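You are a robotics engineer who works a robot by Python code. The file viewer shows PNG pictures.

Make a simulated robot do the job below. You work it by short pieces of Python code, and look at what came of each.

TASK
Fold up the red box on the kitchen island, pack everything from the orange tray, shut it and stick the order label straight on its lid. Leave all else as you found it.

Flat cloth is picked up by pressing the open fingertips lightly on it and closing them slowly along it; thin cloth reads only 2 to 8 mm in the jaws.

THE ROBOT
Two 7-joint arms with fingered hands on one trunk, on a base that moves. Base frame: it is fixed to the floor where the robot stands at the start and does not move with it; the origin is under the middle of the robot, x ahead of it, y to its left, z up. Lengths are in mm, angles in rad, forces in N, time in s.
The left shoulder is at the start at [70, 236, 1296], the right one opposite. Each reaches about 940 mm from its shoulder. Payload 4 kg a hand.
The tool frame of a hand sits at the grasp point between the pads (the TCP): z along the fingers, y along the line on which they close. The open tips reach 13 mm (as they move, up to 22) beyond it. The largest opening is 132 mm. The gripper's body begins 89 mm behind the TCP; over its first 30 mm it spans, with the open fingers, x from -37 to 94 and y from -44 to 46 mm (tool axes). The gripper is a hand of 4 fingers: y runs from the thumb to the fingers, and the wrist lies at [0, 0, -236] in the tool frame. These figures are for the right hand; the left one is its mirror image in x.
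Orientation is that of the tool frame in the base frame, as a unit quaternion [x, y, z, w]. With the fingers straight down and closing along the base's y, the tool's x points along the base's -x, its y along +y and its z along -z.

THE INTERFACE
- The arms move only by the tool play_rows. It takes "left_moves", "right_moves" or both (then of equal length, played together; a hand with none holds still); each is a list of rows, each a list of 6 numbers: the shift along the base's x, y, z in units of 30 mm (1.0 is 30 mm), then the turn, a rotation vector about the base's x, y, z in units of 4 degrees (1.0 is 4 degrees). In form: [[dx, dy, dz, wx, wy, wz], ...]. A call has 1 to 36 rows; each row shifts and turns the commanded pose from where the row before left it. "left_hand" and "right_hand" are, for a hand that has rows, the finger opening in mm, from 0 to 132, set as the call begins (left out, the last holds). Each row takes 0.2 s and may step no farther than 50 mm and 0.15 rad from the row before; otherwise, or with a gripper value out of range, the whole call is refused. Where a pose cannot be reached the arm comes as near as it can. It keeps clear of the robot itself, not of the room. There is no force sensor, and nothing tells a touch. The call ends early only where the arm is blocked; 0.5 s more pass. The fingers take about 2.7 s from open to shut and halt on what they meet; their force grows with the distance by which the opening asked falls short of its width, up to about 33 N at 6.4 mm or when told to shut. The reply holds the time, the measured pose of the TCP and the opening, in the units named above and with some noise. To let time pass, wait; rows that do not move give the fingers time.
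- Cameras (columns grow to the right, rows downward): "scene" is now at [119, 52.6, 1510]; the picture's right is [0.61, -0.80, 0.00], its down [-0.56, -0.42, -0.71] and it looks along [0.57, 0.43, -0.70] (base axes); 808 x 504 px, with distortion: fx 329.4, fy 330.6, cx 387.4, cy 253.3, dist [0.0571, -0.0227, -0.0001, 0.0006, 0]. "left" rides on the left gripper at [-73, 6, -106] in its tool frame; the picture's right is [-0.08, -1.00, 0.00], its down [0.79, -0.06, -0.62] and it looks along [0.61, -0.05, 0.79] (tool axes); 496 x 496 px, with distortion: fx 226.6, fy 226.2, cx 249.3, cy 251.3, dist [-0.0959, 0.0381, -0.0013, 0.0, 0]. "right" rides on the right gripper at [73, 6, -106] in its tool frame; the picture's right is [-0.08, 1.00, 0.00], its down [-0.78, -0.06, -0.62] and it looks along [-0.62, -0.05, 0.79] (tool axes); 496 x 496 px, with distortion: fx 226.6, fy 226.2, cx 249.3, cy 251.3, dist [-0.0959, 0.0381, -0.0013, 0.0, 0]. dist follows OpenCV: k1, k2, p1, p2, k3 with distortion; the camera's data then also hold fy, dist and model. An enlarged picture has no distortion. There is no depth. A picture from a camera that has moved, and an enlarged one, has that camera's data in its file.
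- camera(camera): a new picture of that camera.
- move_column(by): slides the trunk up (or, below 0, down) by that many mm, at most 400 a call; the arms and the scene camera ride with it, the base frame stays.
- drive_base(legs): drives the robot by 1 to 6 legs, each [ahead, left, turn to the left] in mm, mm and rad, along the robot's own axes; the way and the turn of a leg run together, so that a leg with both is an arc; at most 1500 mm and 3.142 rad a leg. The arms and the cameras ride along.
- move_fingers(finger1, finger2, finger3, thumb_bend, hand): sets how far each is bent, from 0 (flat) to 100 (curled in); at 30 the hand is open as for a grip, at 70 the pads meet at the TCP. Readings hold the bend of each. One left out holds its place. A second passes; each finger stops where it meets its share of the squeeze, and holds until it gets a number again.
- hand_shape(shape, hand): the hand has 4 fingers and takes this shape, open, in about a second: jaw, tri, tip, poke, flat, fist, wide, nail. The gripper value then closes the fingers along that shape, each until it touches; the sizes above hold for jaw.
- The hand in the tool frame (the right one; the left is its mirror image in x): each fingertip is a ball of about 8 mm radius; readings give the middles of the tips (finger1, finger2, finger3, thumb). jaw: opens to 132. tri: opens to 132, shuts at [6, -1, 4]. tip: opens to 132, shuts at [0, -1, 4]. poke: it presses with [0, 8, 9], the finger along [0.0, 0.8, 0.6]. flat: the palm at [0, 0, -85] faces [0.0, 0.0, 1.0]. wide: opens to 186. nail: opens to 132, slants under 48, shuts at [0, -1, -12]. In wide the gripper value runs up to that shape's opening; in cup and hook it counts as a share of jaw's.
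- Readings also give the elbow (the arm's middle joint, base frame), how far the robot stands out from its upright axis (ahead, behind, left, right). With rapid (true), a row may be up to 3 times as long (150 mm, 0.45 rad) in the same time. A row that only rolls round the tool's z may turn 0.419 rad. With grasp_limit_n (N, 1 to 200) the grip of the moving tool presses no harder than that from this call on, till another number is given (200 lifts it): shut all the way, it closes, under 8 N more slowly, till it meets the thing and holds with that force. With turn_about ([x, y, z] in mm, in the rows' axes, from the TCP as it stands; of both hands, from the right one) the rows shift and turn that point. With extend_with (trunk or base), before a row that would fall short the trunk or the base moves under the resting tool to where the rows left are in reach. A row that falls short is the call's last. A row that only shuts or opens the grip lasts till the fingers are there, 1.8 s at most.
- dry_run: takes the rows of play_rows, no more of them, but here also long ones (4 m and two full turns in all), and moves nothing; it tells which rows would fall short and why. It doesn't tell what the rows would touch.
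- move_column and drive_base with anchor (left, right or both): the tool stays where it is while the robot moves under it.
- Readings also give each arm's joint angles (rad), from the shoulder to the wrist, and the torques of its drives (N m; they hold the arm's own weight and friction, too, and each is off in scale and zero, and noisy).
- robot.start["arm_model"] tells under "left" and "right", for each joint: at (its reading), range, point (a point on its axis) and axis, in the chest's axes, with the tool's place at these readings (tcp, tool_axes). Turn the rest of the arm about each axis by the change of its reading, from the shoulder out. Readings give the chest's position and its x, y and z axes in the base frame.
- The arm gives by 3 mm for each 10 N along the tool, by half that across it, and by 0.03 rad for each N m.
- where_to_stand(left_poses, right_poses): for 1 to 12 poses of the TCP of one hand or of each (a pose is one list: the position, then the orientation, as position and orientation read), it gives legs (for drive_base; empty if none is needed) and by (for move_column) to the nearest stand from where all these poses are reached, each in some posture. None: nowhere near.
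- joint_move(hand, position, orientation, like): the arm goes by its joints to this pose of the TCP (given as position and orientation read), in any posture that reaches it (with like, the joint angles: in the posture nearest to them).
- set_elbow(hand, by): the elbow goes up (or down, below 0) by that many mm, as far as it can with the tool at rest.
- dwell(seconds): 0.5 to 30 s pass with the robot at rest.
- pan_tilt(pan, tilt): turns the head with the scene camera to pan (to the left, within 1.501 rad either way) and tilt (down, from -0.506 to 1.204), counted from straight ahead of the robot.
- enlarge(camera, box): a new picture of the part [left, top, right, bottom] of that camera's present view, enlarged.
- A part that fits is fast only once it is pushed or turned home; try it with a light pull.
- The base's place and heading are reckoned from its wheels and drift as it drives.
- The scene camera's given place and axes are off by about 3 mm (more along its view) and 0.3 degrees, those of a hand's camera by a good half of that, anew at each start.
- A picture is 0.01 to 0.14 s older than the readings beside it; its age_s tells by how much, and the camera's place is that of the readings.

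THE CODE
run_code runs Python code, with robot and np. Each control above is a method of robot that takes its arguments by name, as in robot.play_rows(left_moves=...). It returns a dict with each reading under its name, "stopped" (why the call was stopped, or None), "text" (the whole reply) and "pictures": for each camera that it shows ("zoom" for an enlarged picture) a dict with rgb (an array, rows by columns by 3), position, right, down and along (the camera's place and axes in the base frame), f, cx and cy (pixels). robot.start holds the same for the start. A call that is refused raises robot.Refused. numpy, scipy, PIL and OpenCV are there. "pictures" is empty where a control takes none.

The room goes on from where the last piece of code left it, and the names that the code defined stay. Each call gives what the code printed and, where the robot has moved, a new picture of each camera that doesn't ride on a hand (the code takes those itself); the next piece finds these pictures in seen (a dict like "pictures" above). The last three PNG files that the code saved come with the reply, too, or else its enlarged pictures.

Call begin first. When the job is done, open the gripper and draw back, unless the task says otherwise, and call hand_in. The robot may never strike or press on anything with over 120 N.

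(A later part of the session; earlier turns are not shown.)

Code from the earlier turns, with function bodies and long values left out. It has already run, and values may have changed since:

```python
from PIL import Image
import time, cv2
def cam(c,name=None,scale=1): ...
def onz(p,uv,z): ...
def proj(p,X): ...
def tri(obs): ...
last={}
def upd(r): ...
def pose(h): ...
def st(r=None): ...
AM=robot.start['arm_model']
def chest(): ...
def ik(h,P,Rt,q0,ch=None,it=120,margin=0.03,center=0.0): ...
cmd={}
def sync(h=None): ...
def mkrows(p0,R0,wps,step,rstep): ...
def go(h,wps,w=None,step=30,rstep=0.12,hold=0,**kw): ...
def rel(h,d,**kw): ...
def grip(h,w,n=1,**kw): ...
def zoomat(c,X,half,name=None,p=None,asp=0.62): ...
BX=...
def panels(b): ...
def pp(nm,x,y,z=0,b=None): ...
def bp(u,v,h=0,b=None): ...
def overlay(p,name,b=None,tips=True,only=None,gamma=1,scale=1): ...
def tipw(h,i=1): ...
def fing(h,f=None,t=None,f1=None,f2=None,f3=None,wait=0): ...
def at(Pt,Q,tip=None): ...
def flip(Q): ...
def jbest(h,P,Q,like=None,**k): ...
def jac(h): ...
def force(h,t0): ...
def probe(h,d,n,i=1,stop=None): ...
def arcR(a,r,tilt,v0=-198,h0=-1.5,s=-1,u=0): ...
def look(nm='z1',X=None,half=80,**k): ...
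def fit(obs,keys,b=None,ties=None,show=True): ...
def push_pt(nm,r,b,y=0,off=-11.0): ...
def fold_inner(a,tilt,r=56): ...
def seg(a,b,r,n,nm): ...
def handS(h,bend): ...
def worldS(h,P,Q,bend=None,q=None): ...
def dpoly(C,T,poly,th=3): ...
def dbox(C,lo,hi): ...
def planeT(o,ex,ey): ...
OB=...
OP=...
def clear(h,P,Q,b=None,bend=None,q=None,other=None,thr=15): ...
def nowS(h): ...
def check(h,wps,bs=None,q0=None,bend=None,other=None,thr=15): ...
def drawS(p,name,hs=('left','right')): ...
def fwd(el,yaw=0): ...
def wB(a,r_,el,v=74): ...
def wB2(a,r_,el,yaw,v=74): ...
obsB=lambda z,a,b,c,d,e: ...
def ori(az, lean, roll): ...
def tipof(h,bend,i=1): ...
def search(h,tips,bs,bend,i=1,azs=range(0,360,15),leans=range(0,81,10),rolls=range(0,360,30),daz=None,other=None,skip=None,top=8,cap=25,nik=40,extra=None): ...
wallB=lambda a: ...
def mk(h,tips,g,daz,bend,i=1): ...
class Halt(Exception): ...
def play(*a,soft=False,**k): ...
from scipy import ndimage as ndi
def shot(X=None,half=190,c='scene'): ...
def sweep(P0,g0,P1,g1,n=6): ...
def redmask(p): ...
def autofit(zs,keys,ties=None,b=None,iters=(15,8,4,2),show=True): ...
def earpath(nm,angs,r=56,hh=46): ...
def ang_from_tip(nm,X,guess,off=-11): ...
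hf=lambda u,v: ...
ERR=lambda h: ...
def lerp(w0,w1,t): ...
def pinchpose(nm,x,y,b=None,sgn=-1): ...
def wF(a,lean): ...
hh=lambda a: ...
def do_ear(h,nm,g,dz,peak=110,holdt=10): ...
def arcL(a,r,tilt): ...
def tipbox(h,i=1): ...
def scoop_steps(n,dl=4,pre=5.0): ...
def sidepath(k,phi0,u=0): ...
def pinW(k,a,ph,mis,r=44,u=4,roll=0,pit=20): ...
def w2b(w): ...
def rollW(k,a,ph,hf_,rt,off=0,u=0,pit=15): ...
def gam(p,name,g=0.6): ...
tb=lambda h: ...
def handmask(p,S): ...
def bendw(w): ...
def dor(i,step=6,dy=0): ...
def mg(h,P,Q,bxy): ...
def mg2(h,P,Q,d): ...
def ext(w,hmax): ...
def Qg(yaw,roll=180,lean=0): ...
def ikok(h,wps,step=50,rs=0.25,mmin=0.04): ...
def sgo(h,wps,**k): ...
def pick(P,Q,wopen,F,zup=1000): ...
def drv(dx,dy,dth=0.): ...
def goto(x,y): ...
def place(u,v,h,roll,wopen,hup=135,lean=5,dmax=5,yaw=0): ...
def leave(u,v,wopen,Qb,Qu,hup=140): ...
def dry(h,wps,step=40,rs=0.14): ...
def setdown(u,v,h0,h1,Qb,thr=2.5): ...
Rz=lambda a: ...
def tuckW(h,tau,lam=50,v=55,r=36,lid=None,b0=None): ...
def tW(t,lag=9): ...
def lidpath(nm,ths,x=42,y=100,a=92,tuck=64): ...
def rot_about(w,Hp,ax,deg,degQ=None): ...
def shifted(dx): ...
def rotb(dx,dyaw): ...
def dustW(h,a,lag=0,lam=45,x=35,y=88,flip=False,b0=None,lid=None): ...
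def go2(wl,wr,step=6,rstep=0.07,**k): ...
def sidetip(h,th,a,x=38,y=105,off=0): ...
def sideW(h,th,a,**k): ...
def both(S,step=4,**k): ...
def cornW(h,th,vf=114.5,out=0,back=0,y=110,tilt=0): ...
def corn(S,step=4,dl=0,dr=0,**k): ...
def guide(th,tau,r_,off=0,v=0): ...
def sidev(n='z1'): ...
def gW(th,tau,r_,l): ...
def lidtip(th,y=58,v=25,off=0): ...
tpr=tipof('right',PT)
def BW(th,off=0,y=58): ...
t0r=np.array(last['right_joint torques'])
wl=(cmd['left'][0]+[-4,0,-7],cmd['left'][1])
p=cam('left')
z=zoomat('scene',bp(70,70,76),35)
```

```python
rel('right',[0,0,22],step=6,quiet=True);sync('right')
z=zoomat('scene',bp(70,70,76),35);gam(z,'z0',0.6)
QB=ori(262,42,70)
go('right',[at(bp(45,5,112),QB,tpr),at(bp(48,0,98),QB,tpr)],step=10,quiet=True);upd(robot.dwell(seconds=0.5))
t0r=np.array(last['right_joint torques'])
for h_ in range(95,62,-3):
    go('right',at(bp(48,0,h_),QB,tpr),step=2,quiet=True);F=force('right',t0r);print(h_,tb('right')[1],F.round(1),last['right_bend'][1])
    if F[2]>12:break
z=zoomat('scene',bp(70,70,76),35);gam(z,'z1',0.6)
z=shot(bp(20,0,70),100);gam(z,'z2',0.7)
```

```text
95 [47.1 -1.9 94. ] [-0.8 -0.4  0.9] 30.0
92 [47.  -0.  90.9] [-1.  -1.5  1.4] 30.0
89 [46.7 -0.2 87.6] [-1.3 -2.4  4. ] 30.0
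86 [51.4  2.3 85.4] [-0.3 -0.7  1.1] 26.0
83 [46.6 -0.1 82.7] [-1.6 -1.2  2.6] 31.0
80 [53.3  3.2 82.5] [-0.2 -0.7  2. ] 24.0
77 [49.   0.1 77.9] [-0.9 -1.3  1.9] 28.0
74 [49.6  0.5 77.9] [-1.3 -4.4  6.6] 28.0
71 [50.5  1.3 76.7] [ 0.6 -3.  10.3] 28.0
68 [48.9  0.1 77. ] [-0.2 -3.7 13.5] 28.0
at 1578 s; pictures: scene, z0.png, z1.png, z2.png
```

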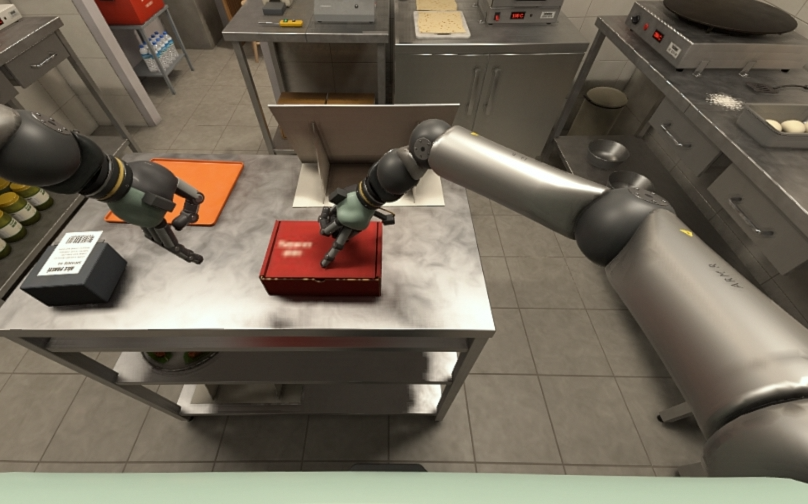

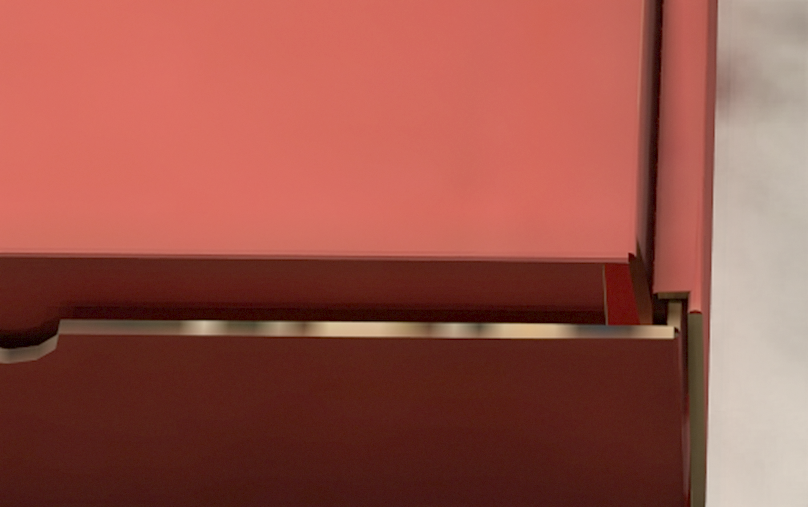

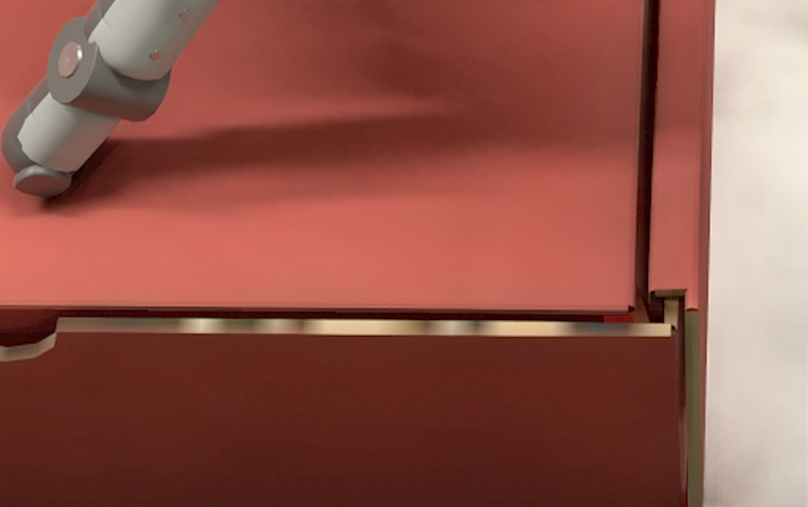

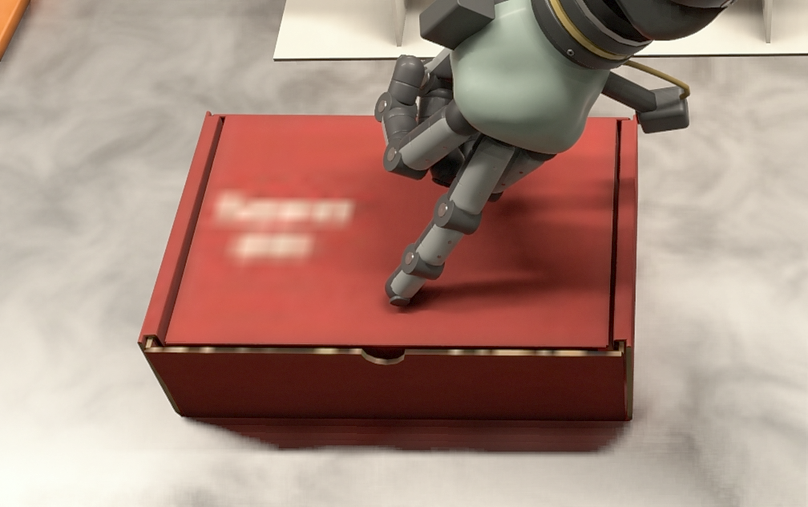

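```python
upd(robot.dwell(seconds=15))
rel('right',[0,0,45],step=6,quiet=True);sync('right')
z=zoomat('scene',bp(70,70,76),35);gam(z,'z0',0.6)
go('right',[(np.array([680,-330,1060.]),ori(262,45,75)),(np.array([600,-480,1070.]),ori(258,55,85))],step=22,quiet=True)
upd(robot.dwell(seconds=15))
z=zoomat('scene',bp(70,70,76),35);gam(z,'z1',0.6)
z=zoomat('scene',bp(0,-20,76),50);gam(z,'z2',0.8)
```

```text
at 1614 s; pictures: scene, z0.png, z1.png, z2.png
```

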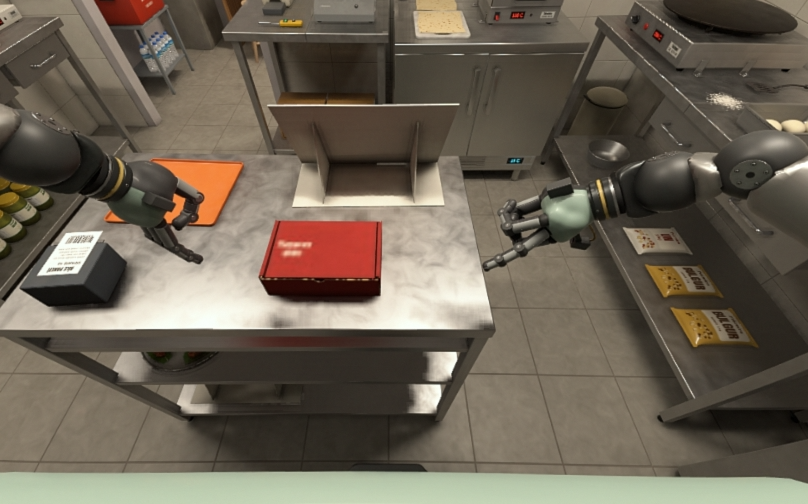

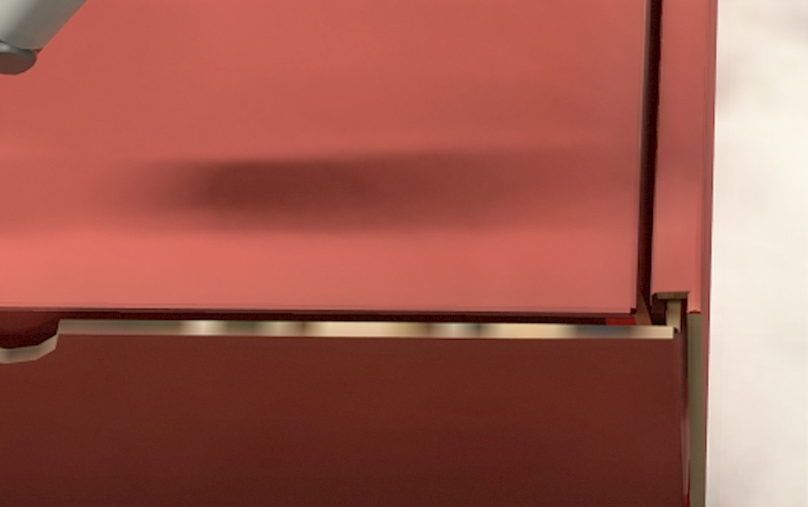

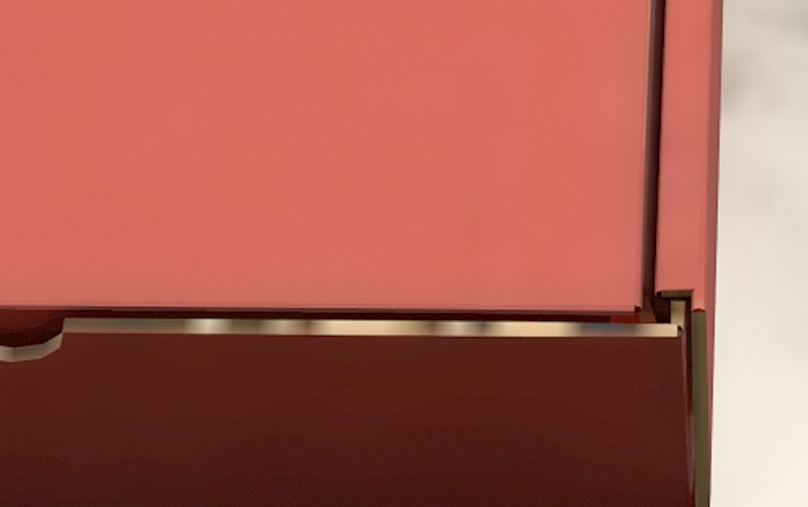

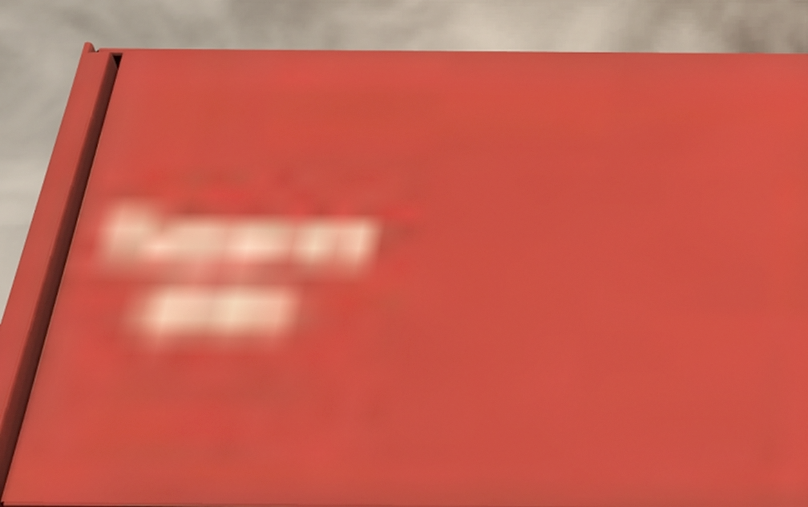

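```python
BX.update(lid=94,tuck=86,F=87)
z=shot(bp(0,0,50),100);autofit(z,['x','y','yaw']);overlay(z,'z0',gamma=0.7)
grip('left',132,n=8,quiet=True)
sgo('left',(np.array([600,20,1100.]),ori(150,25,0)),step=20,quiet=True)
sgo('right',(np.array([560,-560,1100.]),ori(255,50,88)),step=25,quiet=True)
print(last['robot x, y, heading'])
goto(87,120)
z=zoomat('scene',np.array([660,360,920.]),60);gam(z,'z1',0.8)
```

```text
{'x': 669.5, 'y': -164.5, 'yaw': -180.7} n 176 med 0.57 inl 0.82
[86.9, -302.4, -0.002]
stopped None base [81.6, 121.5, 0.01] [ 592.3  448.9 1097. ] [ 558.5 -129.3 1103.1]
at 1623 s; pictures: scene, z0.png, z1.png
```

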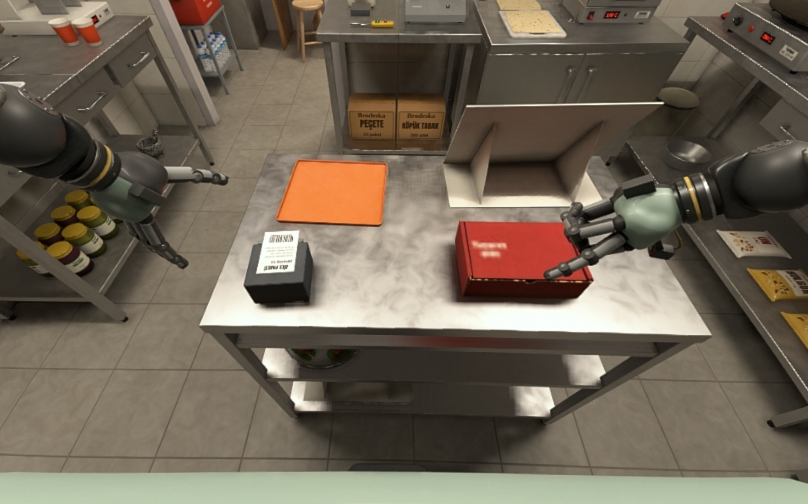

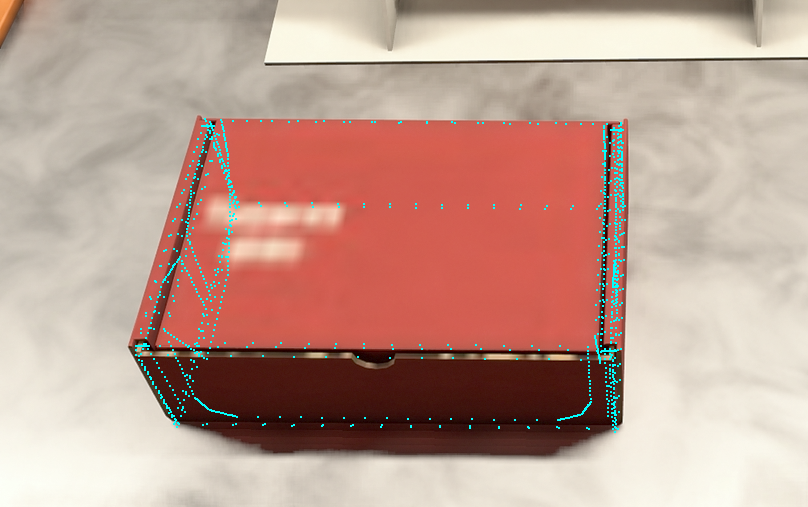

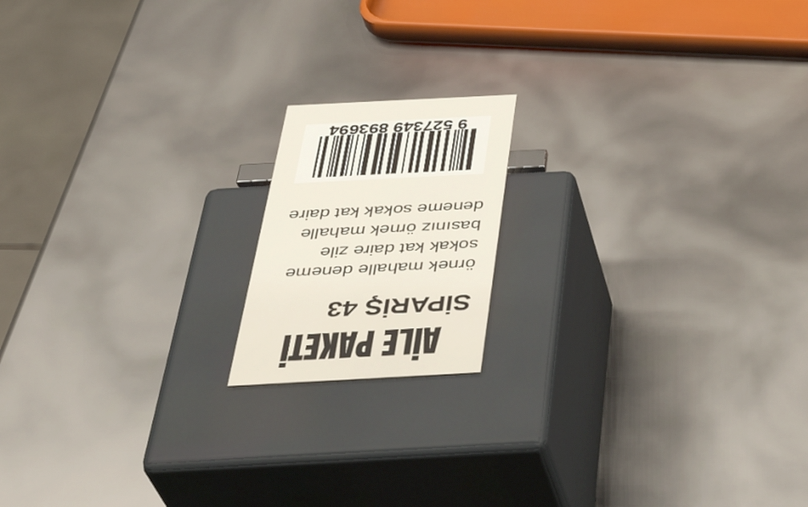

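```python
zS=z
Wv=[(np.array([660,540,1060.]),ori(110,55,-60)),(np.array([715,520,1010.]),ori(88,84,-90))]
_=check('left',mkrows(*cmd['left'],Wv,60,0.5),bend=[30]*4,thr=25)
r=dry('left',Wv)
pS=cam('scene')
for uv in [(128,320),(0,295),(205,165),(50,255)]:print(uv,onz(pS,uv,0).round())
```

```text
0 [ 626.  494. 1078.] ik0/0.00 [ 2.18  1.36 -2.18  1.76 -0.98  0.5  -1.39] m0.39 | 
1 [ 660.  540. 1060.] ik0/0.00 [ 1.92  1.26 -2.19  1.32 -0.7   1.01 -1.32] m0.37 | 
2 [ 688.  530. 1035.] ik0/0.00 [ 1.55  0.96 -2.1   0.79 -0.5   1.55 -1.13] m0.46 | 
3 [ 715.  520. 1010.] ik18/0.11 [ 1.17  0.75 -1.71  0.38  0.    1.85 -0.49] m0.16 | 
12 left hand would fall short: row 11, 12 (row 11: the arm is stretched; short by 5.0 mm and 0.052 rad; the last pose is in reach with the trunk moved by -150.0 mm; with extend_with the robot looks for a place from which the rows are in reach)
left fingertips at the last pose, as now bent (base frame): [[641.0, 520.0, 988.0], [641.0, 517.0, 1011.0], [641.0, 514.0, 1034.0], [791.0, 514.0, 1011.0]]
(128, 320) [ 963. 1398.    0.]
(0, 295) [1098. 2110.    0.]
(205, 165) [2177. 1451.    0.]
(50, 255) [1357. 2018.    0.]
at 1623 s; pictures: scene
```

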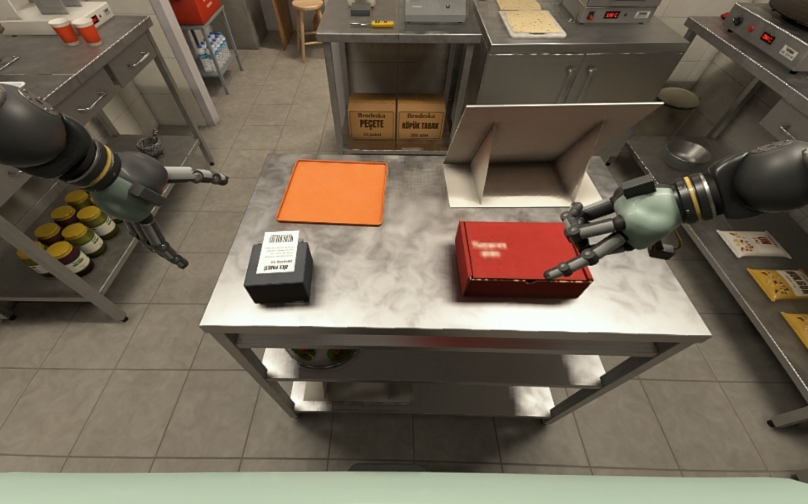

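```python
for zz in (935,938,941):
    C=np.array([onz(zS,uv,zz) for uv in [(288,106),(517,94),(481,373),(228,386)]]);print(zz,C[:,:2].round(1).tolist(),[np.linalg.norm(C[i]-C[(i+1)%4]).round(1) for i in range(4)])
b0=np.array(last['robot x, y, heading'][:2])
def pinchQ(az,lean=90,roll=180): return ori(az,lean,roll)
for bxy,dz in [((165,120),-100),((165,20),-100),((165,220),-100),((165,20),-200),((165,120),-200)]:
    d=(bxy[0]-b0[0],bxy[1]-b0[1],dz)
    print(bxy,dz,'R',[mg2('right',(708,338,938),ori(az,90,180),d) for az in (290,300,310,320)],'L',[mg2('left',(700,392,938),ori(az,90,180),d) for az in (80,70,60,50)],'view',mg2('left',(715,520,1010),ori(88,84,-90),d))
```

```text
935 [[711.1, 406.3], [717.2, 330.8], [603.3, 321.8], [597.7, 397.4]] [np.float64(75.7), np.float64(114.3), np.float64(75.9), np.float64(113.7)]
938 [[708.4, 404.8], [714.5, 329.7], [601.2, 320.7], [595.6, 396.0]] [np.float64(75.3), np.float64(113.7), np.float64(75.5), np.float64(113.1)]
941 [[705.7, 403.3], [711.8, 328.6], [599.1, 319.6], [593.6, 394.5]] [np.float64(74.9), np.float64(113.1), np.float64(75.1), np.float64(112.5)]
(165, 120) -100 R [0.54, 0.36, None, None] L [0.38, 0.19, None, None] view 0.26
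(165, 20) -100 R [0.22, None, None, None] L [0.05, None, None, None] view None
(165, 220) -100 R [0.75, 0.64, 0.34, None] L [0.65, 0.43, 0.16, None] view 0.56
(165, 20) -200 R [0.35, 0.13, None, None] L [0.12, None, None, None] view None
(165, 120) -200 R [0.64, 0.5, 0.28, None] L [0.45, 0.24, 0.03, None] view 0.27
at 1623 s; pictures: none, as the robot has not moved
```

```python
for bxy,dz in [((170,320),-200),((170,420),-200),((170,420),-300),((170,520),-250)]:
    d=(bxy[0]-b0[0],bxy[1]-b0[1],dz)
    print(bxy,dz,'R',[mg2('right',(706,345,938),ori(az,90,180),d) for az in (300,310,320,330,340)],'view',mg2('left',(715,520,1010),ori(88,84,-90),d))
for bxy,dz in [((100,100),-100),((100,200),-100),((50,100),0),((50,200),0),((0,200),-100)]:
    d=(bxy[0]-b0[0],bxy[1]-b0[1],dz)
    print(bxy,dz,'place',[mg2('right',(625,-175,980),ori(az,68,180),d) for az in (120,130,140,150)])
```

```text
(170, 320) -200 R [0.66, 0.41, 0.12, None, None] view 0.84
(170, 420) -200 R [0.49, 0.26, 0.03, None, None] view 0.75
(170, 420) -300 R [0.52, 0.3, 0.05, None, None] view 0.75
(170, 520) -250 R [0.29, 0.04, None, None, None] view 0.7
(100, 100) -100 place [None, None, None, 0.07]
(100, 200) -100 place [None, 0.06, 0.12, 0.06]
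(50, 100) 0 place [None, 0.07, 0.17, 0.25]
(50, 200) 0 place [0.08, 0.19, 0.29, 0.37]
(0, 200) -100 place [0.04, 0.11, 0.27, 0.38]
at 1623 s; pictures: none, as the robot has not moved
```

```python
goto(163,280)
wl=(np.array([700,560,1030.]),ori(95,80,-90));wr=(np.array([700,110,1060.]),ori(268,80,90))
for h,w in(('left',wl),('right',wr)):
    _=check(h,mkrows(*cmd[h],[w],60,0.5),thr=30);r=dry(h,[w]);assert 'every row' in r['text']
go2([wl],[wr],step=20,rstep=0.12,quiet=True,rw=132)
r=upd(robot.move_column(by=-170,anchor='both'));sync();print(r['stopped'],last['chest position']);st()
sgo('left',(np.array([715,500,1015.]),ori(90,88,-90)),step=15)
pL=cam('left');gam(pL,'z0',0.8)
zL=zoomat('left',np.array([700,380,930.]),60);gam(zL,'z1',0.8);Image.open('z1.png').rotate(180).save('z1.png')
```

```text
stopped None base [162.6, 285.2, -0.003] [ 679.1  603.1 1098.1] [ 638.4   25.4 1101.8]
0 [ 686.  589. 1075.] ik0/0.00 [ 2.16  1.31 -2.15  1.88 -0.97  0.51 -1.22] m0.41 | 
1 [ 693.  574. 1053.] ik0/0.00 [ 1.89  1.29 -2.15  1.65 -0.63  0.9  -1.03] m0.41 | 
2 [ 700.  560. 1030.] ik0/0.00 [ 1.34  1.24 -1.87  1.46 -0.03  1.2  -0.53] m0.69 | 
11 every row is in reach
left fingertips at the last pose, as now bent (base frame): [[626.0, 553.0, 1007.0], [626.0, 548.0, 1029.0], [626.0, 544.0, 1052.0], [775.0, 563.0, 1030.0]]
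0 [ 669.   68. 1081.] ik0/0.00 [ 0.92  1.32 -0.98  1.87 -0.78  0.71 -0.69] m0.65 | 
1 [ 700.  110. 1060.] ik0/0.00 [ 0.88  1.1  -1.04  1.62 -0.69  0.92 -0.81] m0.78 | 
5 every row is in reach
right fingertips at the last pose, as now bent (base frame): [[720.0, 62.0, 1045.0], [626.0, 119.0, 1059.0], [721.0, 70.0, 1090.0], [673.0, 72.0, 1067.0]]
None [168.8, 283.3, 1122.4]
t=1631.0 stopped=None
 left p=[699.4, 559.8, 1030.7] y=[-1.   -0.09 -0.  ] z=[ 0.09 -0.98 -0.18] w=132.2 jaw
 right p=[698.6, 109.7, 1062.2] y=[-1.    0.04  0.  ] z=[ 0.04  0.98 -0.18] w=131.4 jaw
t=1632.4 stopped=None
 left p=[713.5, 499.0, 1015.8] y=[-1. -0.  0.] z=[ 0.   -1.   -0.03] w=132.2 jaw
 right p=[699.6, 110.0, 1060.9] y=[-1.    0.04  0.  ] z=[ 0.04  0.98 -0.18] w=131.4 jaw
   left err [-1.5 -1.   0.8] [-0.2  0.2  0.2] q [ 1.46  1.25 -1.7   1.63  0.02  1.18 -0.2 ]
at 1632 s; pictures: scene, z0.png, z1.png
```

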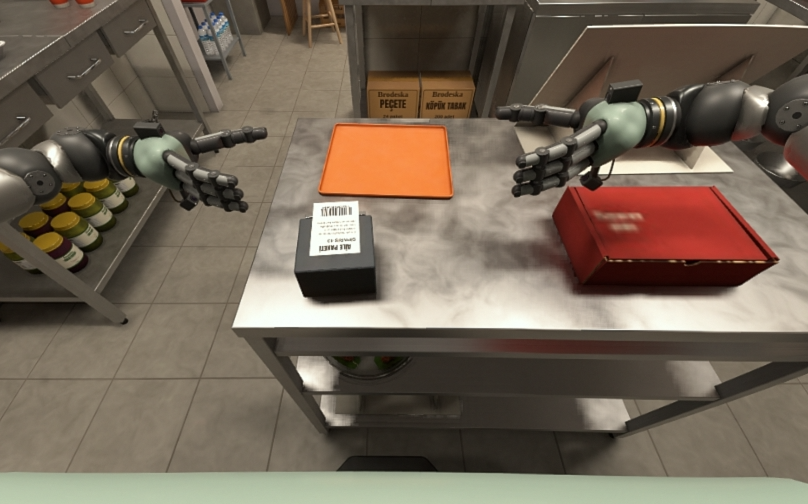

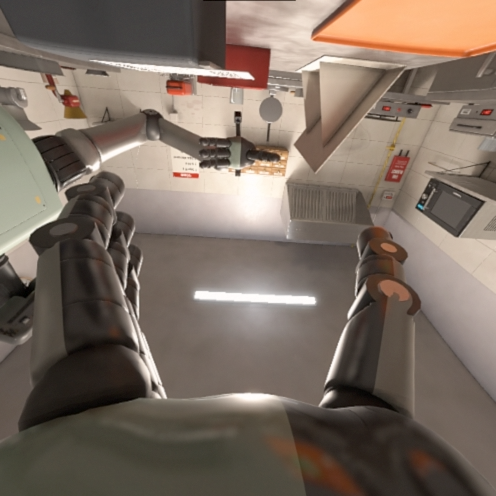

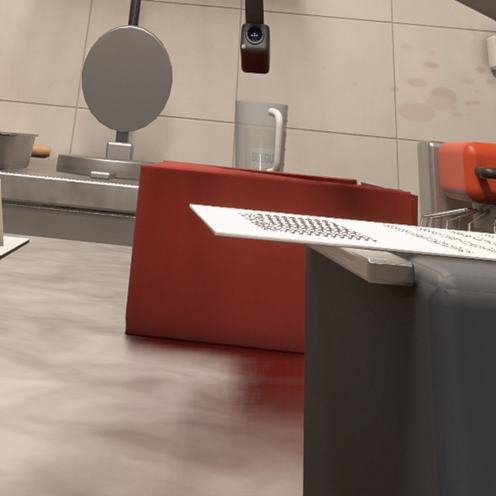

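```python
zS=zoomat('scene',np.array([660,360,930.]),52);gam(zS,'z0',0.8)
g=zS['rgb'].astype(float).min(2);m=g>0.62*g.max()
lab,n=ndi.label(ndi.binary_closing(m,iterations=4));k=lab[tuple(np.round(proj(zS,np.array([655,362,938.]))[0][::-1]).astype(int))]
mm=ndi.binary_fill_holes(lab==k).astype('u1');c=max(cv2.findContours(mm,cv2.RETR_EXTERNAL,cv2.CHAIN_APPROX_NONE)[0],key=len)
ap=cv2.approxPolyDP(c,12,True)[:,0];print(ap)
```

```text
[[550  51]
 [207  70]
 [199 169]
 [145 177]
 [198 180]
 [173 475]
 [565 450]]
at 1632 s; pictures: z0.png
```

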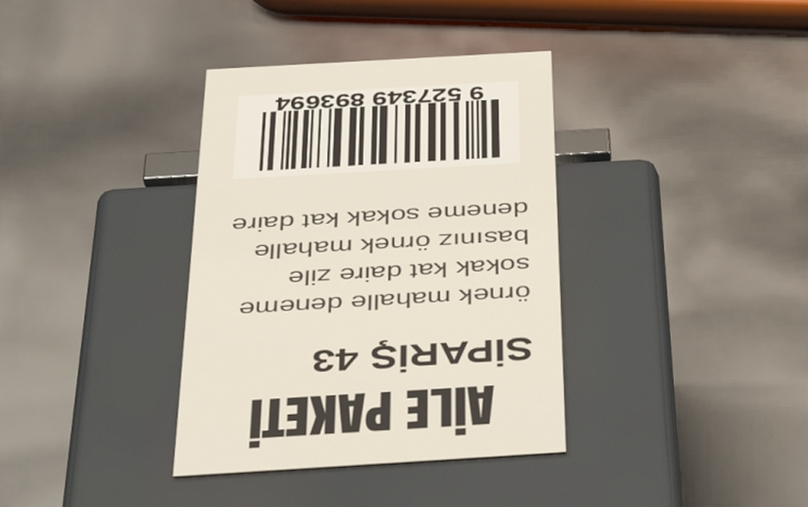

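```python
FL=tri([(zS,(206.5,69.5)),(zL,(279,261))]);FR=tri([(zS,(551,51)),(zL,(305,290))]);print(FL,FR)
zl=(FL[0][2]+FR[0][2])/2
for zz in (zl,938):
    LC=np.array([onz(zS,uv,zz) for uv in [(206.5,69.5),(551,51),(566,452),(173,476)]]);print(LC.round(1).tolist(),[np.linalg.norm(LC[i]-LC[(i+1)%4]).round(1) for i in range(4)])
print('bar',onz(zS,(145,154),zl-1),onz(zS,(609,128),zl-1),tri([(zS,(145,154)),(zL,(128,232))]))
print('printer far corners',onz(zS,(100,191),zl-3),onz(zS,(655,160),zl-3))
print(OB['printer'])
```

```text
(array([707.878, 407.923, 934.986]), [2.3, 2.3]) (array([714.103, 332.692, 935.256]), [1.8, 1.8])
[[711.1, 408.3, 935.1], [716.9, 332.9, 935.1], [603.9, 323.9, 935.1], [598.1, 399.4, 935.1]] [np.float64(75.7), np.float64(113.4), np.float64(75.7), np.float64(113.4)]
[[708.1, 407.4, 938.0], [713.8, 332.5, 938.0], [601.6, 323.6, 938.0], [595.8, 398.5, 938.0]] [np.float64(75.1), np.float64(112.6), np.float64(75.1), np.float64(112.6)]
bar [686.094 418.244 934.121] [693.841 319.146 934.121] (array([682.575, 418.064, 934.009]), [2.6, 2.6])
printer far corners [677.069 426.836 932.121] [686.136 309.06  932.121]
([570, 295, 860], [716, 425, 939])
at 1632 s; pictures: none, as the robot has not moved
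```

```python
r=upd(robot.hand_shape(shape='tip',hand='right'));print(last['right_shape'],last['right_bend'],last['right_fingertips'])
grip('right',0,n=9,quiet=True);print(last['right_grip_width'],last['right_bend'],last['right_fingertips'])
grip('right',24,n=4,quiet=True);print(last['right_grip_width'],last['right_bend'],last['right_fingertips'])
z=zoomat('scene',pose('right')[0],70);gam(z,'z0',0.8)
```

```text
tip [3.0, 30.0, 3.0, 28.0] [[23.1, 100.9, -11.6], [-0.3, 73.9, 6.0], [-22.6, 101.1, -10.9], [-0.1, -76.4, 3.8]]
0.0 [18.0, 71.0, 24.0, 72.0] [[23.0, 86.5, 1.3], [-0.1, 4.9, 5.0], [-23.2, 80.4, 3.1], [-0.2, -6.0, 1.7]]
24.0 [1.0, 63.0, 4.0, 63.0] [[22.5, 102.2, -12.0], [0.0, 20.6, 5.4], [-22.8, 99.0, -9.1], [-0.1, -22.0, 3.4]]
at 1642 s; pictures: scene, z0.png
```

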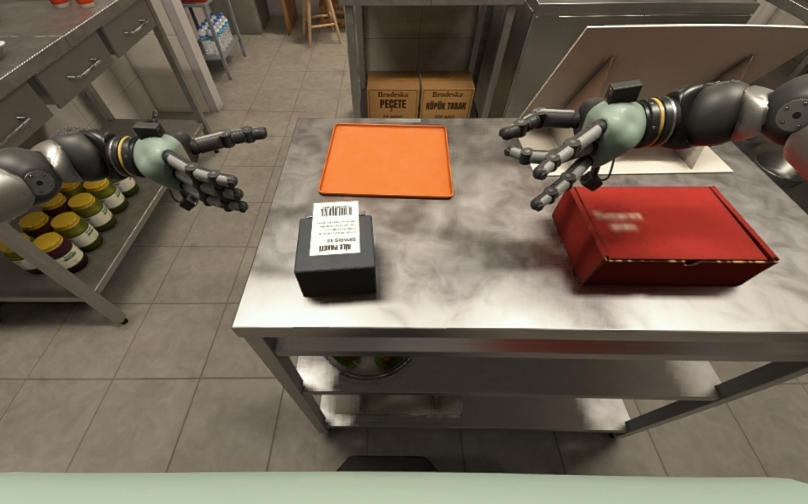

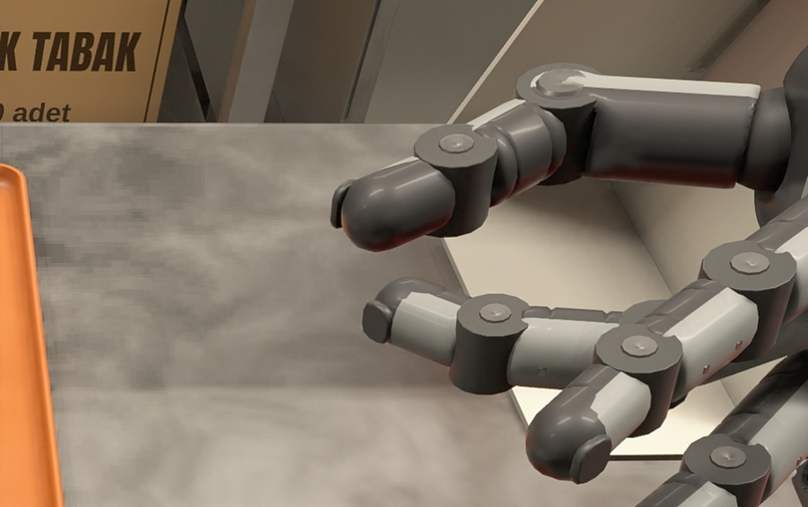

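```python
st()
```

```text
t=1641.9 stopped=None
 left p=[713.6, 499.4, 1015.8] y=[-1. -0.  0.] z=[ 0.   -1.   -0.03] w=132.2 jaw
 right p=[699.5, 110.0, 1060.8] y=[-1.    0.04  0.  ] z=[ 0.04  0.98 -0.18] w=24.0 tip
at 1642 s; pictures: none, as the robot has not moved
```

```python
print(OB);print(BX)
ps=cam('scene','s',1.5);pl=cam('left','l',1.5);pr=cam('right','r',1.5)
```

```text
{'table': ([519, -520, 820], [1110, 517, 860]), 'printer': ([570, 295, 860], [716, 425, 939]), 'tray': ([805, 145, 860], [1085, 435, 892]), 'ebase': ([877, -460, 860], [1080, -36, 864])}
{'x': 669.5125724834029, 'y': -164.49863880409063, 'yaw': -180.6741508131022, 'z': 863.3, 'F': 87.0, 'B': 87.72010920207146, 'lid': 94.0, 'tuck': 86.0, 'dL': 90.0, 'dR': 90.0, 'eFL': 90.0, 'eFR': 90.0, 'eBL': 90.0, 'eBR': 90.0, 'L': 90.0, 'L1': 90.0, 'L2': 90.0, 'R': 90.0, 'R1': 90.0, 'R2': 90.0, 'pitch': 0.0, 'roll': 0.0}
at 1642 s; pictures: s.png, l.png, r.png
```

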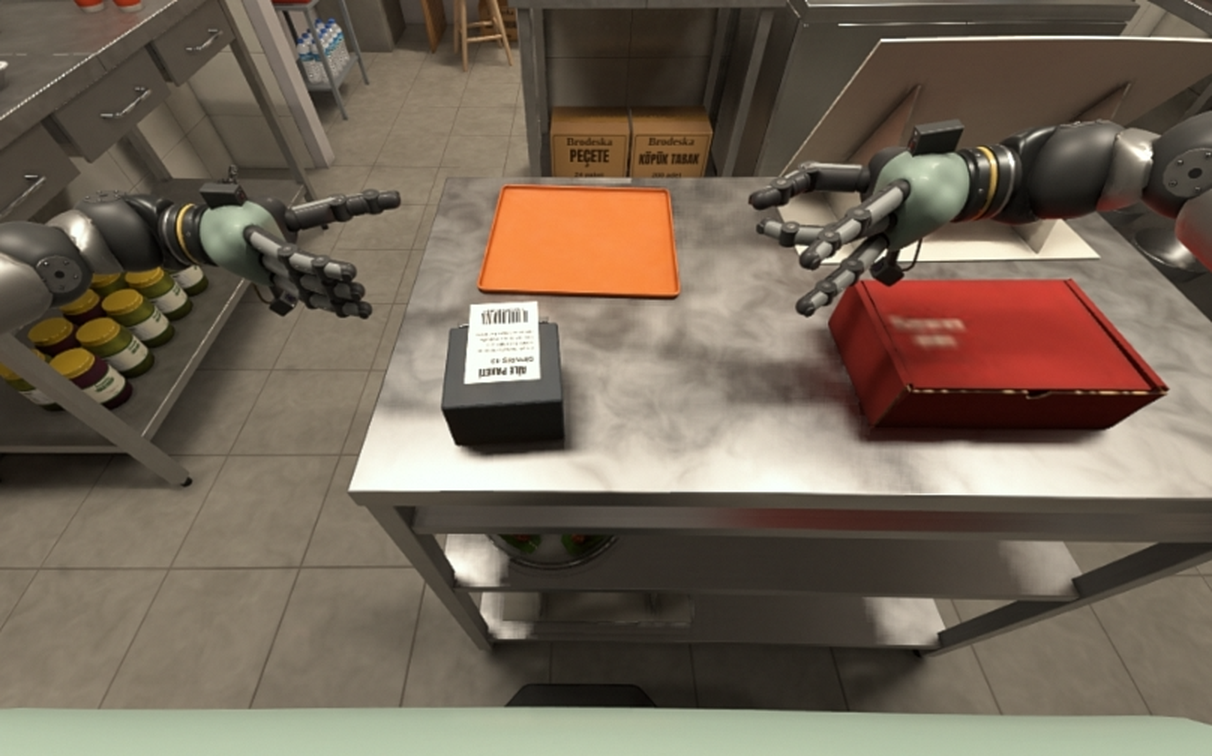

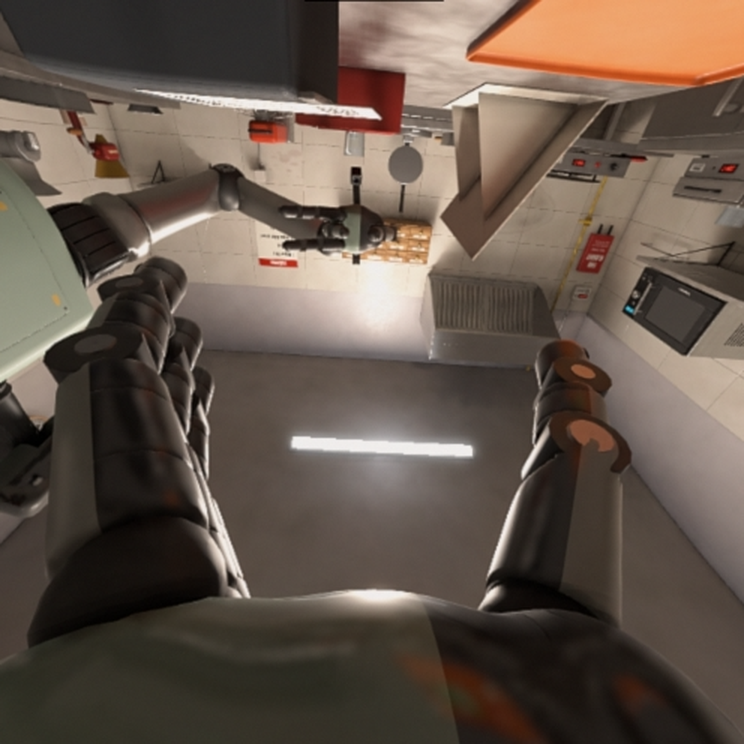

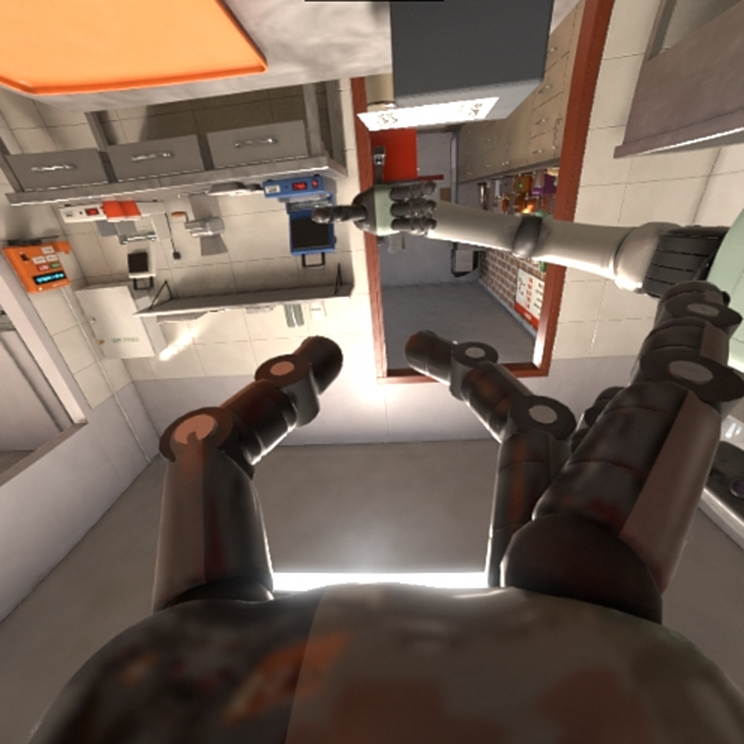

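```python
import matplotlib
for k,(T,poly) in OP.items():
    print(k,[ (T@np.array([*p,0,1.]))[:3].round() for p in poly])
import os,glob
fs=sorted(glob.glob('*.png'),key=os.path.getmtime);print(len(fs),fs)
print(last['robot x, y, heading'],chest()[0])
```

```text
easel [array([1075., -460.,  864.]), array([ 919., -460., 1123.]), array([ 919.,  -36., 1123.]), array([1075.,  -36.,  864.])]
gus1 [array([ 884., -121.,  864.]), array([1074., -121.,  864.]), array([ 954., -121., 1064.])]
gus2 [array([ 890., -372.,  864.]), array([1080., -372.,  864.]), array([ 960., -372., 1064.])]
26 ['left.png', 'right.png', 'z3.png', 'za.png', 'zb.png', 'top0.png', 'sh1.png', 'sh2.png', 'sh3.png', 'b1.png', 'b2.png', 'b3.png', 'c1.png', 'top1.png', 'ov.png', 'l0.png', 'r0.png', 'r1.png', 'l2.png', 'l1.png', 'z2.png', 'z1.png', 'z0.png', 's.png', 'l.png', 'r.png']
[162.6, 285.0, -0.005] [ 169.1  283.1 1122.4]
at 1642 s; pictures: none, as the robot has not moved
```

```python
Ec=np.array([997,-248,993.]);En=np.array([.857,0,.516])
res=[]
q0=np.array(last['right_joint angles']);rg=np.array(AM['right']['range'])
rs=np.random.RandomState(0)
for i in range(700):
    az=rs.uniform(150,230);le=rs.uniform(20,85);ro=rs.uniform(120,260)
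    P=np.array([rs.uniform(950,1130),rs.uniform(-150,80),rs.uniform(1080,1300)]);Q=ori(az,le,ro)
    c=P+Q.apply([73,6,-106]);a=Q.apply([-.62,-.05,.79]);d=Ec-c;dn=d/np.linalg.norm(d)
    if dn@a<0.8:continue
    W=P+Q.apply([0,0,-236])
    if np.linalg.norm(W-[232,49,1122])>690:continue
    q,ep,er=ik('right',P,Q,q0)
    m=np.minimum(q-rg[:,0],rg[:,1]-q).min()
    if ep>1 or er>.01 or m<.1:continue
    if clear('right',P,Q,q=q,thr=40):continue
    res.append((round(-dn@En,2),round(dn@a,2),P.round(),round(az),round(le),round(ro),round(m,2)))
res.sort(key=lambda a:-a[0])
for r_ in res[:8]:print(r_)
```

```text
(np.float64(0.45), np.float64(0.86), array([1071., -100., 1270.]), 171, 69, 223, np.float64(0.74))
(np.float64(0.42), np.float64(0.84), array([1112.,    5., 1196.]), 155, 79, 224, np.float64(0.31))
(np.float64(0.4), np.float64(0.92), array([1056.,  -24., 1287.]), 161, 65, 204, np.float64(0.62))
(np.float64(0.39), np.float64(0.83), array([1102.,  -20., 1185.]), 157, 83, 218, np.float64(0.4))
(np.float64(0.38), np.float64(0.8), array([1092.,   41., 1265.]), 175, 67, 200, np.float64(0.59))
(np.float64(0.38), np.float64(0.87), array([1043.,  -82., 1220.]), 189, 65, 232, np.float64(0.41))
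(np.float64(0.33), np.float64(0.9), array([1024.,   13., 1254.]), 182, 59, 228, np.float64(0.32))
(np.float64(0.32), np.float64(0.89), array([1056.,   76., 1190.]), 163, 63, 223, np.float64(0.42))
at 1642 s; pictures: none, as the robot has not moved
```

```python
sync()
wE=[(np.array([780,110,1150.]),ori(240,78,135)),(np.array([920,100,1230.]),ori(200,75,180)),(np.array([1095,0,1235.]),ori(160,74,220))]
pl=mkrows(*cmd['right'],wE,90,0.45)
qs=check('right',pl,thr=50,other=nowS('left'))
r=dry('right',wE)
```

```text
0 [ 726.  110. 1091.] ik0/0.00 [ 0.97  1.17 -0.69  1.82 -0.7   0.75 -0.06] m0.69 | 
1 [ 753.  110. 1120.] ik0/0.00 [ 0.98  1.15 -0.6   1.87 -0.71  0.55  0.31] m0.64 | 
2 [ 780.  110. 1150.] ik0/0.00 [ 1.09  1.1  -0.58  1.88 -0.83  0.34  0.66] m0.63 | 
3 [ 827.  107. 1177.] ik0/0.00 [ 1.12  1.02 -0.56  1.89 -0.82  0.04  1.  ] m0.62 | 
4 [ 873.  103. 1203.] ik0/0.00 [ 1.25  0.89 -0.6   1.83 -0.93 -0.28  1.34] m0.54 | 
5 [ 920.  100. 1230.] ik0/0.00 [ 1.44  0.71 -0.67  1.66 -1.11 -0.56  1.69] m0.36 | 
6 [ 978.   67. 1232.] ik0/0.00 [ 1.43  0.62 -0.7   1.51 -0.92 -0.8   1.79] m0.54 | 
7 [1037.   33. 1233.] ik0/0.00 [ 1.48  0.49 -0.77  1.26 -0.68 -0.98  1.84] m0.79 | 
8 [1095.    0. 1235.] ik0/0.00 [ 1.62  0.29 -0.86  0.79 -0.39 -1.02  1.86] m0.69 | 
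25 every row is in reach
right fingertips at the last pose, as now bent (base frame): [[1093.0, -49.0, 1327.0], [1100.0, -15.0, 1248.0], [1076.0, -79.0, 1296.0], [1100.0, 14.0, 1217.0]]
at 1642 s; pictures: scene
```

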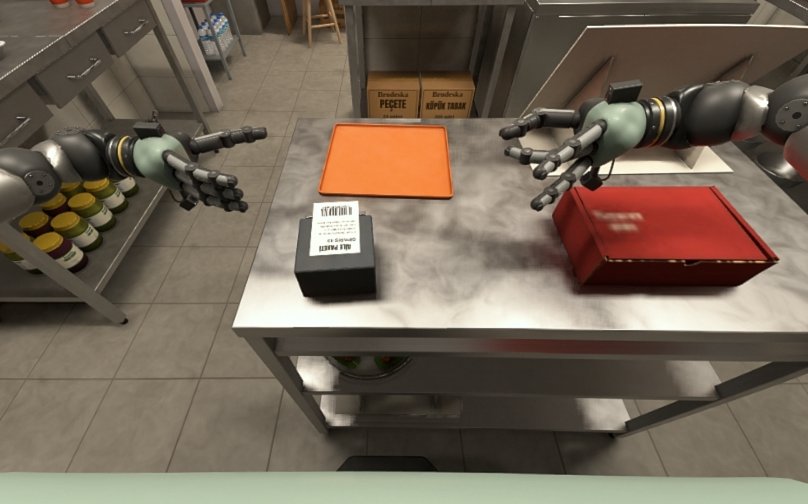

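```python
P0R=cmd['right']
go('right',wE,step=30)
pr=cam('right','r',1.5)
z=zoomat('right',Ec,130,'z1')
```

```text
t=1648.2 stopped=None
 left p=[713.1, 499.5, 1015.7] y=[-1. -0.  0.] z=[ 0.   -1.   -0.03] w=132.2 jaw
 right p=[1095.0, 2.4, 1233.6] y=[-0.02 -0.67  0.74] z=[ 0.9  -0.33 -0.28] w=23.8 tip
   right err [ 0.   2.4 -1.4] [-0.3  0.1  0.1] q [ 1.6   0.3  -0.83  0.84 -0.39 -1.05  1.84]
at 1648 s; pictures: scene, r.png, z1.png
```

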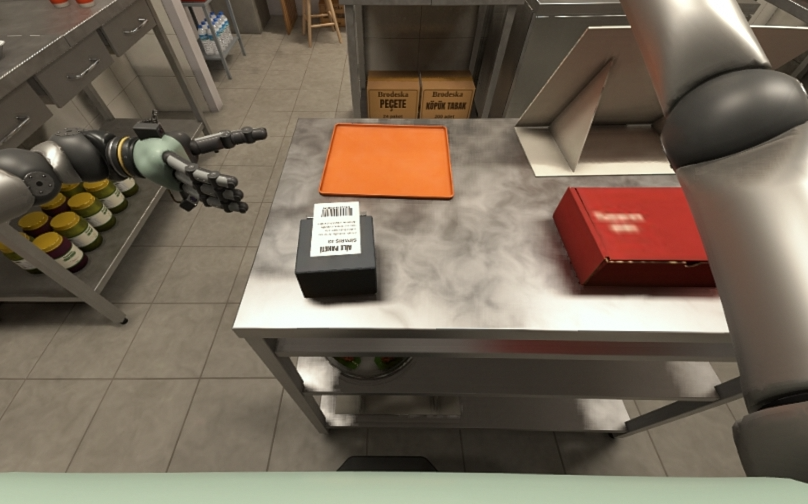

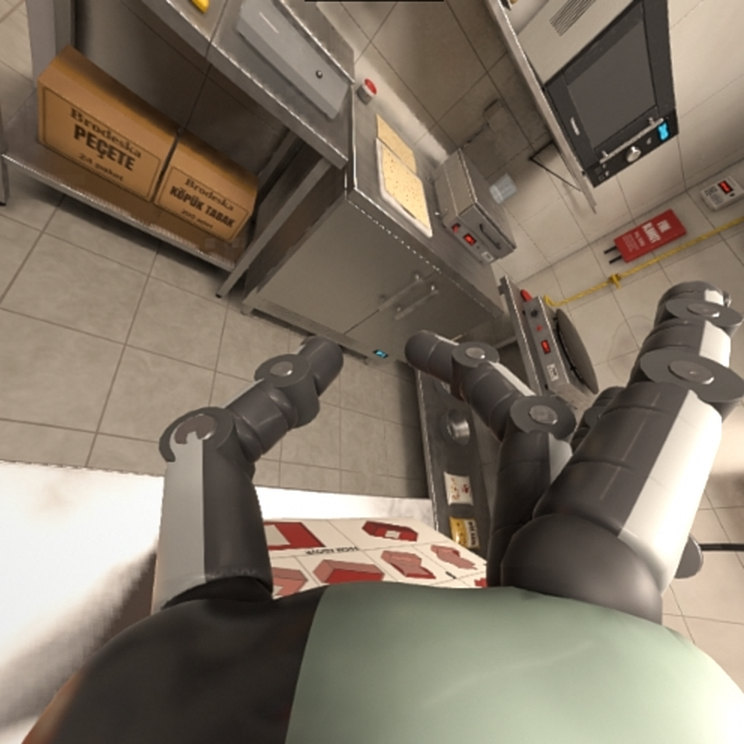

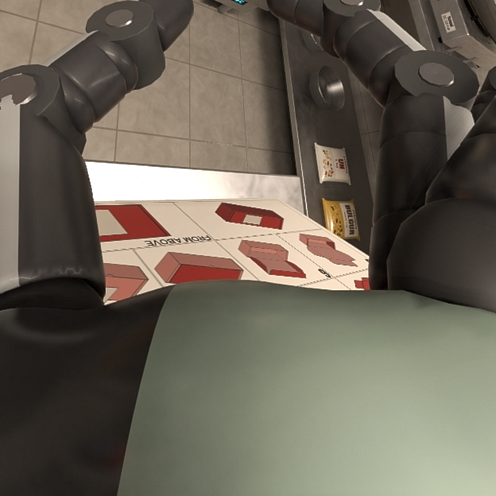

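```python
res=[]
rs=np.random.RandomState(1)
q0=np.array(last['right_joint angles'])
corn=np.array([[1075,-460,864],[919,-460,1123],[919,-36,1123],[1075,-36,864.]])
cr=np.array([-.08,1,0]);cd=np.array([-.78,-.06,-.62]);ca=np.array([-.62,-.05,.79])
ch0=chest()
N=0
for i in range(60000):
    az=rs.uniform(100,230);le=rs.uniform(10,85);ro=rs.uniform(150,330)
    dz=rs.choice([0,170,300]);dy=rs.choice([0,-200,-350])
    P=np.array([rs.uniform(980,1150),rs.uniform(-300,60),rs.uniform(1080,1400)]);Q=ori(az,le,ro)
    W=P+Q.apply([0,0,-236])
    if np.linalg.norm(W-[250,49+dy,1122+dz])>695:continue
    c=P+Q.apply([73,6,-106]);d=Ec-c;dn=d/np.linalg.norm(d)
    if -dn@En<0.5:continue
    L=Q.inv().apply(corn-c);Z=L@ca
    if Z.min()<30:continue
    u=L@cr/Z;v=L@cd/Z
    if np.abs(u).max()>1.2 or v.min()<-1.2 or v.max()>0.6:continue
    N+=1
    q,ep,er=ik('right',P-[18,dy,dz],Q,q0)
    m=np.minimum(q-rg[:,0],rg[:,1]-q).min()
    if ep>1 or er>.01 or m<.1:continue
    if clear('right',P,Q,thr=40):continue
    res.append((round(-dn@En,2),round(v.max(),2),P.round(),round(az),round(le),round(ro),dy,dz,round(m,2)))
res.sort(key=lambda a:-a[0]+0.3*a[1]);print(N,len(res))
for r_ in res[:12]:print(r_)
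```

```text
230 226
(np.float64(0.56), np.float64(-0.08), array([ 992., -242., 1398.]), 219, 24, 314, np.int64(-350), np.int64(300), np.float64(0.24))
(np.float64(0.6), np.float64(0.09), array([ 989., -227., 1254.]), 176, 13, 251, np.int64(-350), np.int64(300), np.float64(0.34))
(np.float64(0.63), np.float64(0.19), array([ 999., -263., 1200.]), 193, 14, 287, np.int64(-350), np.int64(300), np.float64(0.4))
(np.float64(0.59), np.float64(0.09), array([ 991., -272., 1280.]), 137, 23, 219, np.int64(-350), np.int64(300), np.float64(0.25))
(np.float64(0.55), np.float64(0.02), array([ 995., -108., 1332.]), 173, 20, 266, np.int64(0), np.int64(300), np.float64(0.37))
(np.float64(0.64), np.float64(0.33), array([1030., -269., 1218.]), 195, 25, 295, np.int64(-350), np.int64(300), np.float64(0.42))
(np.float64(0.56), np.float64(0.07), array([ 991., -243., 1322.]), 164, 19, 229, np.int64(-200), np.int64(300), np.float64(0.34))
(np.float64(0.6), np.float64(0.21), array([1033., -179., 1267.]), 139, 33, 200, np.int64(-200), np.int64(300), np.float64(0.43))
(np.float64(0.54), np.float64(0.02), array([ 989., -172., 1255.]), 127, 31, 195, np.int64(-200), np.int64(170), np.float64(0.22))
(np.float64(0.59), np.float64(0.19), array([1010., -266., 1331.]), 143, 26, 231, np.int64(-200), np.int64(300), np.float64(0.38))
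(np.float64(0.58), np.float64(0.16), array([ 997., -273., 1234.]), 179, 22, 262, np.int64(-350), np.int64(170), np.float64(0.23))
(np.float64(0.57), np.float64(0.13), array([1019., -256., 1379.]), 145, 37, 217, np.int64(-200), np.int64(300), np.float64(0.4))
at 1648 s; pictures: none, as the robot has not moved
```

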